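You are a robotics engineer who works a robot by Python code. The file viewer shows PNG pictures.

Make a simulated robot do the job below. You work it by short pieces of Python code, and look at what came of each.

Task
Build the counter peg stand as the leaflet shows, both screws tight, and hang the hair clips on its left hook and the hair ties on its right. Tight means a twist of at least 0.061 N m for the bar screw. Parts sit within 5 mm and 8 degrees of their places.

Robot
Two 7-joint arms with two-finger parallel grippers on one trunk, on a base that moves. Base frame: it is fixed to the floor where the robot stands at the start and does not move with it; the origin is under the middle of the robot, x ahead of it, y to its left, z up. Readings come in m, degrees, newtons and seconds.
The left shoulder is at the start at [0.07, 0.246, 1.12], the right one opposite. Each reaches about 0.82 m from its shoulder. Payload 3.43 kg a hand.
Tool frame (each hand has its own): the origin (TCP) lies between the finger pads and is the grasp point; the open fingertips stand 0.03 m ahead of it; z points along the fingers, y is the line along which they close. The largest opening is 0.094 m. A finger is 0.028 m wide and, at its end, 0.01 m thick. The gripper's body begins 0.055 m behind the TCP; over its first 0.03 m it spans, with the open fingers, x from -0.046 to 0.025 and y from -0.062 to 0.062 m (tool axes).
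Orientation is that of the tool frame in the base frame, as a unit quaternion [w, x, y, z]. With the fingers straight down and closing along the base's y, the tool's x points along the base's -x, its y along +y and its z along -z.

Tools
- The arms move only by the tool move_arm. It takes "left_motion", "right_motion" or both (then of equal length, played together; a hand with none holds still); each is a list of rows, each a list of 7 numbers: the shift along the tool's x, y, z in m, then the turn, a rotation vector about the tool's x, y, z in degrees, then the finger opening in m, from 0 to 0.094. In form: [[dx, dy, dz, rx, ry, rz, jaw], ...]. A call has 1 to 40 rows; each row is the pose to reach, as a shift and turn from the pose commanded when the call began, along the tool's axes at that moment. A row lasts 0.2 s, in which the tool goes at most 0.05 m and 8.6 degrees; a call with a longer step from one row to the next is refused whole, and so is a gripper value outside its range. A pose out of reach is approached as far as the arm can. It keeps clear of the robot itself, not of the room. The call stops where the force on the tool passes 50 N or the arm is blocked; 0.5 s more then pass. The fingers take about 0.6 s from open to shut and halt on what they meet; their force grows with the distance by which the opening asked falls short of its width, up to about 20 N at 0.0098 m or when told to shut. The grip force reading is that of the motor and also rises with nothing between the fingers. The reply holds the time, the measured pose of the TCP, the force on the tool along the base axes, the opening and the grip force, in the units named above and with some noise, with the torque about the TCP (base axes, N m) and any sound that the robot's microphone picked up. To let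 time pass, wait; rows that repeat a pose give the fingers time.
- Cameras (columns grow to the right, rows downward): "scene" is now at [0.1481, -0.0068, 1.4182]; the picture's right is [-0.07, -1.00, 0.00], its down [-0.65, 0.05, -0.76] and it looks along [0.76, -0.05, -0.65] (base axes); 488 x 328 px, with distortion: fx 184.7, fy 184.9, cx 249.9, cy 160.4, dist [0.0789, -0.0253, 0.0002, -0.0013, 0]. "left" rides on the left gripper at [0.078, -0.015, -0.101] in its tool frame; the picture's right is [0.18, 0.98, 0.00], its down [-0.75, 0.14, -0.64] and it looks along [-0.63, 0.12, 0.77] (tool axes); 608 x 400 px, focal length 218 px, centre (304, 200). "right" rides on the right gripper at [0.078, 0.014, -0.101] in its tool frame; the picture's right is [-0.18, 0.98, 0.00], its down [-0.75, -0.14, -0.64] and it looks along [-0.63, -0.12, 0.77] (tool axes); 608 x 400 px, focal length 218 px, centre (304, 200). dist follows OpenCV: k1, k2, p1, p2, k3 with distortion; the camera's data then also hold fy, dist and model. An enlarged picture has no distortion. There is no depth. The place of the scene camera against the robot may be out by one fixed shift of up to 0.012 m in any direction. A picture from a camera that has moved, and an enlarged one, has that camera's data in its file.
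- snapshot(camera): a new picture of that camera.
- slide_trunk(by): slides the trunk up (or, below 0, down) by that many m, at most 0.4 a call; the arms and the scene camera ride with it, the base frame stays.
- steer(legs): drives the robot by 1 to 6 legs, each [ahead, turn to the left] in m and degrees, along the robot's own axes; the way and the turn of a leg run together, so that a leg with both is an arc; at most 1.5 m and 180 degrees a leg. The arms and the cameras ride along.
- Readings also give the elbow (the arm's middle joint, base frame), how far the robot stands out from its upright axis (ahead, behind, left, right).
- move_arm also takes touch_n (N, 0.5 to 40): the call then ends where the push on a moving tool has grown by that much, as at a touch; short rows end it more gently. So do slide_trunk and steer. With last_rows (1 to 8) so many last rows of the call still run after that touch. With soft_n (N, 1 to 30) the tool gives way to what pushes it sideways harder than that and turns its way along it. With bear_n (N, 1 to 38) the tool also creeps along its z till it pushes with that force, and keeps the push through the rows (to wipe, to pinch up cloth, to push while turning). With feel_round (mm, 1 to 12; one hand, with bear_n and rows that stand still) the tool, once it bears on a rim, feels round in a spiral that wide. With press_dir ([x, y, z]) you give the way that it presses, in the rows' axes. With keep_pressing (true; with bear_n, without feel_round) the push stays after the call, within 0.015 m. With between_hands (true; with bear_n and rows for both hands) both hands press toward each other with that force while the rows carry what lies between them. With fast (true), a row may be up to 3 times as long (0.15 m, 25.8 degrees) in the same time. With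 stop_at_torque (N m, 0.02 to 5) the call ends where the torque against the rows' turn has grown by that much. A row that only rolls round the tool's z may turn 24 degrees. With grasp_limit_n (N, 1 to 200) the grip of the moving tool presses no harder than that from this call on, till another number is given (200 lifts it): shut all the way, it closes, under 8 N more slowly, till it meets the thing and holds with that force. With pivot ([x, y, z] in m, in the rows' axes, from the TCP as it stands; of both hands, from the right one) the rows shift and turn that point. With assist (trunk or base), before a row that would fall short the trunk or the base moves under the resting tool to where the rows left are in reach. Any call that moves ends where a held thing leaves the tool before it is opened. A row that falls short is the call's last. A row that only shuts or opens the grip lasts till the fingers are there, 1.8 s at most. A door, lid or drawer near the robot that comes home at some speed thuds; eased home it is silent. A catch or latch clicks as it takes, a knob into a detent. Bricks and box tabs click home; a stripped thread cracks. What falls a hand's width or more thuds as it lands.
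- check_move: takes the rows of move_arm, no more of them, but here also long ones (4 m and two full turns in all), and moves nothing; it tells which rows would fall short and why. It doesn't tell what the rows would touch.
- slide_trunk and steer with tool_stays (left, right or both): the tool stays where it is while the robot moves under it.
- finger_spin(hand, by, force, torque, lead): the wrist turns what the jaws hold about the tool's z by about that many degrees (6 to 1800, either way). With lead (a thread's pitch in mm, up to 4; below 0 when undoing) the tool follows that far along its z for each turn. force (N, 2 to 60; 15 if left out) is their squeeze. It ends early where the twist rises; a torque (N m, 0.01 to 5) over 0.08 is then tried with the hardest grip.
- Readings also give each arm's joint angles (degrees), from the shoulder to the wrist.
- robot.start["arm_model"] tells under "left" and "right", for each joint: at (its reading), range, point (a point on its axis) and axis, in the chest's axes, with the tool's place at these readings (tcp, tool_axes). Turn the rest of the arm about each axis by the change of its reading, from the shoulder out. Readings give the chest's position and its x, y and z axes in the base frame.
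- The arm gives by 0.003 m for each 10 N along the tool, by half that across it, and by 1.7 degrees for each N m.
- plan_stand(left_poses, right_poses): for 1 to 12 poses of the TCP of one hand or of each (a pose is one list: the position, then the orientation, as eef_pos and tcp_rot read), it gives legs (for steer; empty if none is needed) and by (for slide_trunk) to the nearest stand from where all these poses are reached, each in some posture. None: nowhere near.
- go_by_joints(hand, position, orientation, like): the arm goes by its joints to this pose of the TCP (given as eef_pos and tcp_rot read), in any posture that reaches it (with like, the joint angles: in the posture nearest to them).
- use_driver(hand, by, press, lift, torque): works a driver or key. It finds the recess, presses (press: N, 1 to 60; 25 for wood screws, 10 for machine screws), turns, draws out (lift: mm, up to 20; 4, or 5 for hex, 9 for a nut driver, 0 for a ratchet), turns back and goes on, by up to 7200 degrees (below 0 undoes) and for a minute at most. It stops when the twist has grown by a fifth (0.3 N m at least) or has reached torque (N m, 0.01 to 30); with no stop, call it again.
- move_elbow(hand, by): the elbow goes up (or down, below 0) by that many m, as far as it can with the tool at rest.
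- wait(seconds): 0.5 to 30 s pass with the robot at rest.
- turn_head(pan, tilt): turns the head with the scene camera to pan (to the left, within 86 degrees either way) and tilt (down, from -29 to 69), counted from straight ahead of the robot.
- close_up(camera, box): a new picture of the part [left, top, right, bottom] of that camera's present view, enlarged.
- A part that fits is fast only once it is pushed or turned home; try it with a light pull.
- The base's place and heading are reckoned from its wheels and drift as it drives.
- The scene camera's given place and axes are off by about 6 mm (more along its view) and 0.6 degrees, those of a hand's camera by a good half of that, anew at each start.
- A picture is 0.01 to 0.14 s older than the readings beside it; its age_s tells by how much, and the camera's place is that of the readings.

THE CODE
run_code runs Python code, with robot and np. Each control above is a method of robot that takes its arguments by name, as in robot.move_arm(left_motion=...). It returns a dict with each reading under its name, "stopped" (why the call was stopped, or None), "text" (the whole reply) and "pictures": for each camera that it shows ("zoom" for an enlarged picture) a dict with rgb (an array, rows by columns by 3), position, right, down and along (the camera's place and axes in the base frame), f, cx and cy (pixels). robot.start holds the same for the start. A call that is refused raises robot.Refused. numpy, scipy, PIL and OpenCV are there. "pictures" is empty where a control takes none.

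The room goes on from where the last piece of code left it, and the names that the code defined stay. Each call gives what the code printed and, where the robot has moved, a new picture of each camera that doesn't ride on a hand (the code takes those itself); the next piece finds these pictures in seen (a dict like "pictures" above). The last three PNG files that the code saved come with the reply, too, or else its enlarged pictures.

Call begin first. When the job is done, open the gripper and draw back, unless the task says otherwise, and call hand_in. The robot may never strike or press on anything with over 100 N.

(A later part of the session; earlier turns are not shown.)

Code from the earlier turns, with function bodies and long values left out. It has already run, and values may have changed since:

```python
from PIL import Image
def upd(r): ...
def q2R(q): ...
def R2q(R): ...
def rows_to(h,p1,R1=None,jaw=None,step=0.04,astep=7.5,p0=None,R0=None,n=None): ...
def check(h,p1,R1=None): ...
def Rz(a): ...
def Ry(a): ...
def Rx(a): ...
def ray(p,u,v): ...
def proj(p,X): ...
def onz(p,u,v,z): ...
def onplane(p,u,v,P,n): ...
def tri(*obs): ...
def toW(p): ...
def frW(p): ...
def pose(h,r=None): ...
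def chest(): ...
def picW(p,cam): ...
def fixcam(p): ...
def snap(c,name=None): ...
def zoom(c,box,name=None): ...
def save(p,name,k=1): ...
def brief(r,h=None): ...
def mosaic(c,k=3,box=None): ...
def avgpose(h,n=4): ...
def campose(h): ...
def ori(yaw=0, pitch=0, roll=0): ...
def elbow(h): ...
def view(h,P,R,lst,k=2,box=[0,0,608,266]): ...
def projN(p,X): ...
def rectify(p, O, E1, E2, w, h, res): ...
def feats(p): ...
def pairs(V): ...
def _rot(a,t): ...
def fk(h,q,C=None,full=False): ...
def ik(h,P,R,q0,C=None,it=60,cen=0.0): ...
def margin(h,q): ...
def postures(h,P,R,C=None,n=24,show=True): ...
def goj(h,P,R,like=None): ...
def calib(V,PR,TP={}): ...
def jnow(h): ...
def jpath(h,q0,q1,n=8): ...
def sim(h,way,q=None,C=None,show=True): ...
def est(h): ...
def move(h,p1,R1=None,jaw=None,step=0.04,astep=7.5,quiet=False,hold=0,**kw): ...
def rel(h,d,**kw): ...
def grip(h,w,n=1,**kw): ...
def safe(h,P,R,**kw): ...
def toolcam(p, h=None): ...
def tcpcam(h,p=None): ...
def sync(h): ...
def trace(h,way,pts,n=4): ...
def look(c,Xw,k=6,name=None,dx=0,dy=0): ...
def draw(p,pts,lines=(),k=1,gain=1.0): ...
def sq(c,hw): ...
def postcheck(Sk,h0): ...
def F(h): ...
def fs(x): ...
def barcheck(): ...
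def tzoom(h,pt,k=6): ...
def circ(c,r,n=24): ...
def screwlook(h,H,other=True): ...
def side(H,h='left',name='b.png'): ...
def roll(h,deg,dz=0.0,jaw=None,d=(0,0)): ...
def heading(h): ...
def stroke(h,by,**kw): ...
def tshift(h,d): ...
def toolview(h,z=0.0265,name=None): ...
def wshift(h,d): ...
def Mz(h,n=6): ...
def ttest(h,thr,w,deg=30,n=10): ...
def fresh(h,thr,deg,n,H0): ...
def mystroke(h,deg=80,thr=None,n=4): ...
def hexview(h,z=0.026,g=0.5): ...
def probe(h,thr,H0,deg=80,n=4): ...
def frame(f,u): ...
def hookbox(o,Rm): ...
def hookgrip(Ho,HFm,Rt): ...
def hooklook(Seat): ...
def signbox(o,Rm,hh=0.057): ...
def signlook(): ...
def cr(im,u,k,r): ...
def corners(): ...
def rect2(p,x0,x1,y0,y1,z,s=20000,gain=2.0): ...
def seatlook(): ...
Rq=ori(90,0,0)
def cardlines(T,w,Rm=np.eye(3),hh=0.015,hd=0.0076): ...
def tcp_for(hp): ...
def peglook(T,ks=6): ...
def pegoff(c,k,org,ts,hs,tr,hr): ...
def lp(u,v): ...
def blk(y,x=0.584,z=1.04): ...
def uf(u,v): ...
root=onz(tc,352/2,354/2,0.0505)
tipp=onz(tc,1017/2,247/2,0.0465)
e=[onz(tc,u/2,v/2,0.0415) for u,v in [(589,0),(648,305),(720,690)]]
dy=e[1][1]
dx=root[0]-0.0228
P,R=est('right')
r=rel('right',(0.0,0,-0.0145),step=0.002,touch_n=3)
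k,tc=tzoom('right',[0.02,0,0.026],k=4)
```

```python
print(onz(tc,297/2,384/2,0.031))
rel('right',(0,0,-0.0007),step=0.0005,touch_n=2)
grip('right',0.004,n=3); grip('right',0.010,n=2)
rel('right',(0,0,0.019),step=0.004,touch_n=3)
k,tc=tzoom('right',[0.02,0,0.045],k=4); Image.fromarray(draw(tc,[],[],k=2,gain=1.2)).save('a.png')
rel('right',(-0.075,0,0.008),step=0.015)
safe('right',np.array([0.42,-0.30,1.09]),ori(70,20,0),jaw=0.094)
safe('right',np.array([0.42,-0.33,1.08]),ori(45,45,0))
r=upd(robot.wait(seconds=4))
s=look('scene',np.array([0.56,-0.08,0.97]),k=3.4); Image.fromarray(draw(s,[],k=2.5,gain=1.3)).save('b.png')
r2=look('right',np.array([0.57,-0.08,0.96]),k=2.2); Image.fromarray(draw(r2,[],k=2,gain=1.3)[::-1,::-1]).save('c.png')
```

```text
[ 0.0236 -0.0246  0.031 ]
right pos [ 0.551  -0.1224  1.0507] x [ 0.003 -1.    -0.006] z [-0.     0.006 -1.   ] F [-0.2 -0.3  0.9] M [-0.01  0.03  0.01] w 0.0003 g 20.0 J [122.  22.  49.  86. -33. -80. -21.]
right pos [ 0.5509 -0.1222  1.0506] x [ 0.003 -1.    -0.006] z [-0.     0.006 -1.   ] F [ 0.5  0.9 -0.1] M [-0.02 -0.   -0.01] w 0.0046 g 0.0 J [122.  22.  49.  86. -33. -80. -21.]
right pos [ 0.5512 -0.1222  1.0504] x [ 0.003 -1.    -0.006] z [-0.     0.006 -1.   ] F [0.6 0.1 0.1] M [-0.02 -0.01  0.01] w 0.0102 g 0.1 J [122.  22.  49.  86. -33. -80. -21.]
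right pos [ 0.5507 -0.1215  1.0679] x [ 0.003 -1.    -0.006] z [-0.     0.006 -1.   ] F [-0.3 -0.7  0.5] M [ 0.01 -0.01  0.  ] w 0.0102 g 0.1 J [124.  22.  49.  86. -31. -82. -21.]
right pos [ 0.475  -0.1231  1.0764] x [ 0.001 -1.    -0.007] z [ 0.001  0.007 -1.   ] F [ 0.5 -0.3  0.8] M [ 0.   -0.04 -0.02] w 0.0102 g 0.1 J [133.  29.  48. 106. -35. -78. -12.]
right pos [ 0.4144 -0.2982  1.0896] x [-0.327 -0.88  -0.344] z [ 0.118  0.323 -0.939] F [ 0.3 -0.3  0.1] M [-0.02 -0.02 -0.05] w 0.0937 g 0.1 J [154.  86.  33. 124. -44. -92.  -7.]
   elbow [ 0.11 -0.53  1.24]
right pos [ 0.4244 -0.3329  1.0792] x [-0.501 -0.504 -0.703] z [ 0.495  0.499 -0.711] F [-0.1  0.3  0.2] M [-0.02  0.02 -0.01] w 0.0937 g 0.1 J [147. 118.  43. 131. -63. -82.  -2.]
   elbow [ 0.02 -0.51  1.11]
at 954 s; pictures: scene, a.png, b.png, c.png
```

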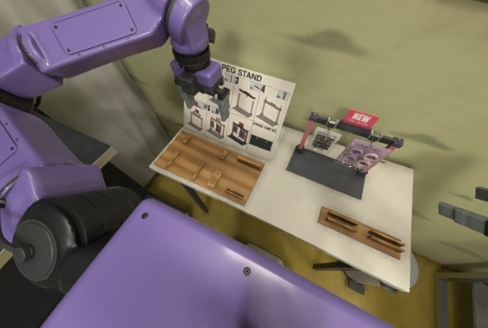

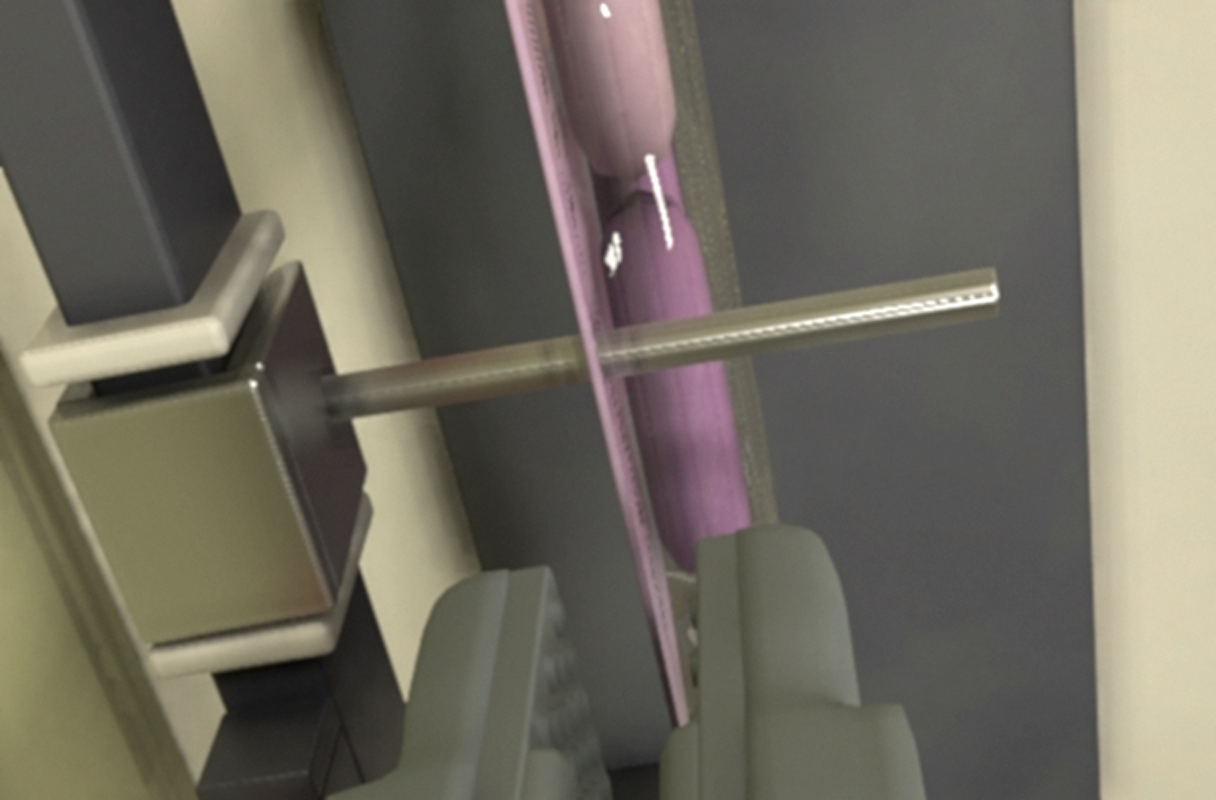

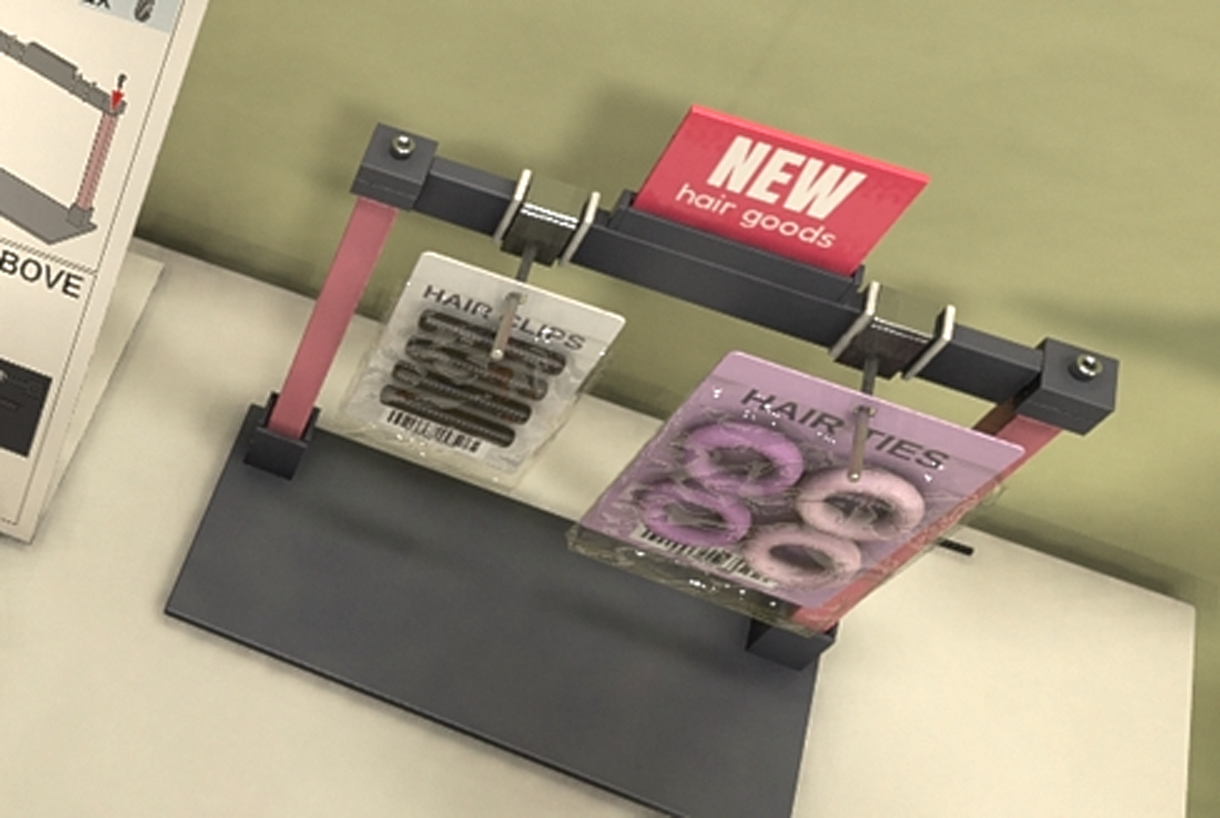

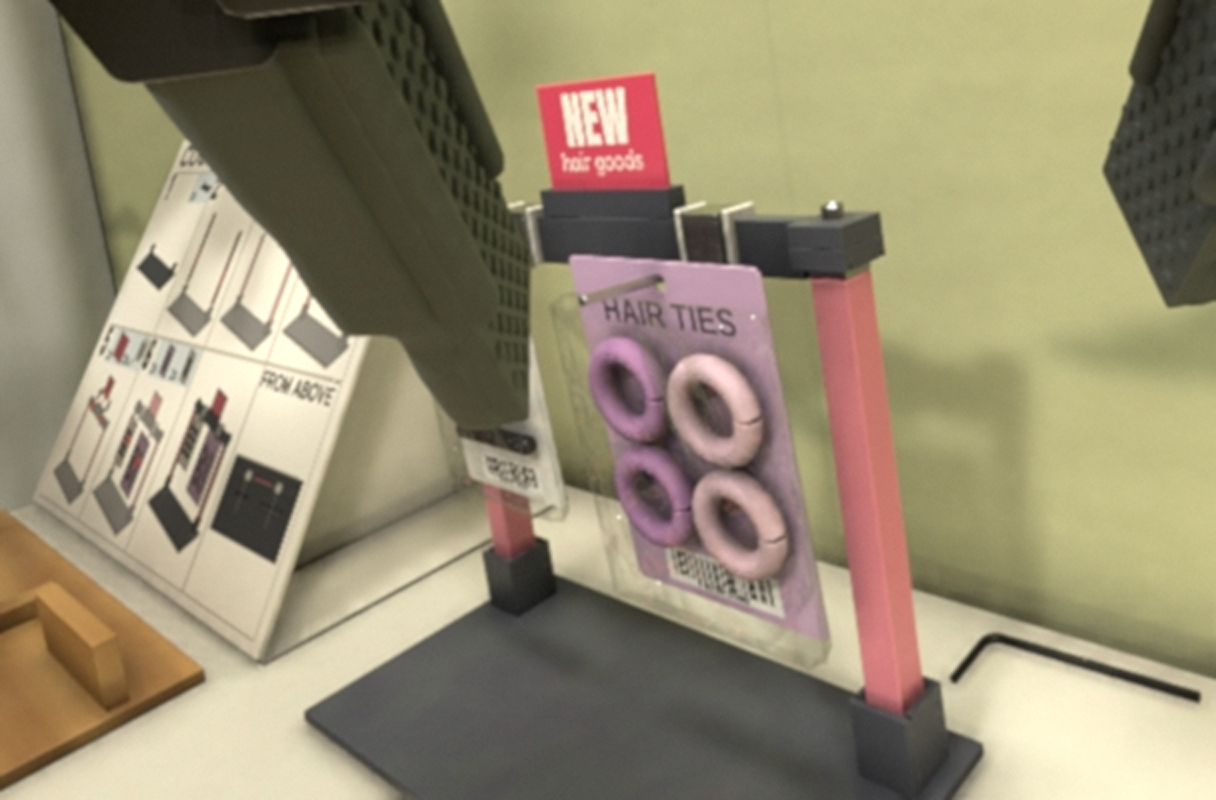

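Request:
hand_in()

```text
Handed in.
```

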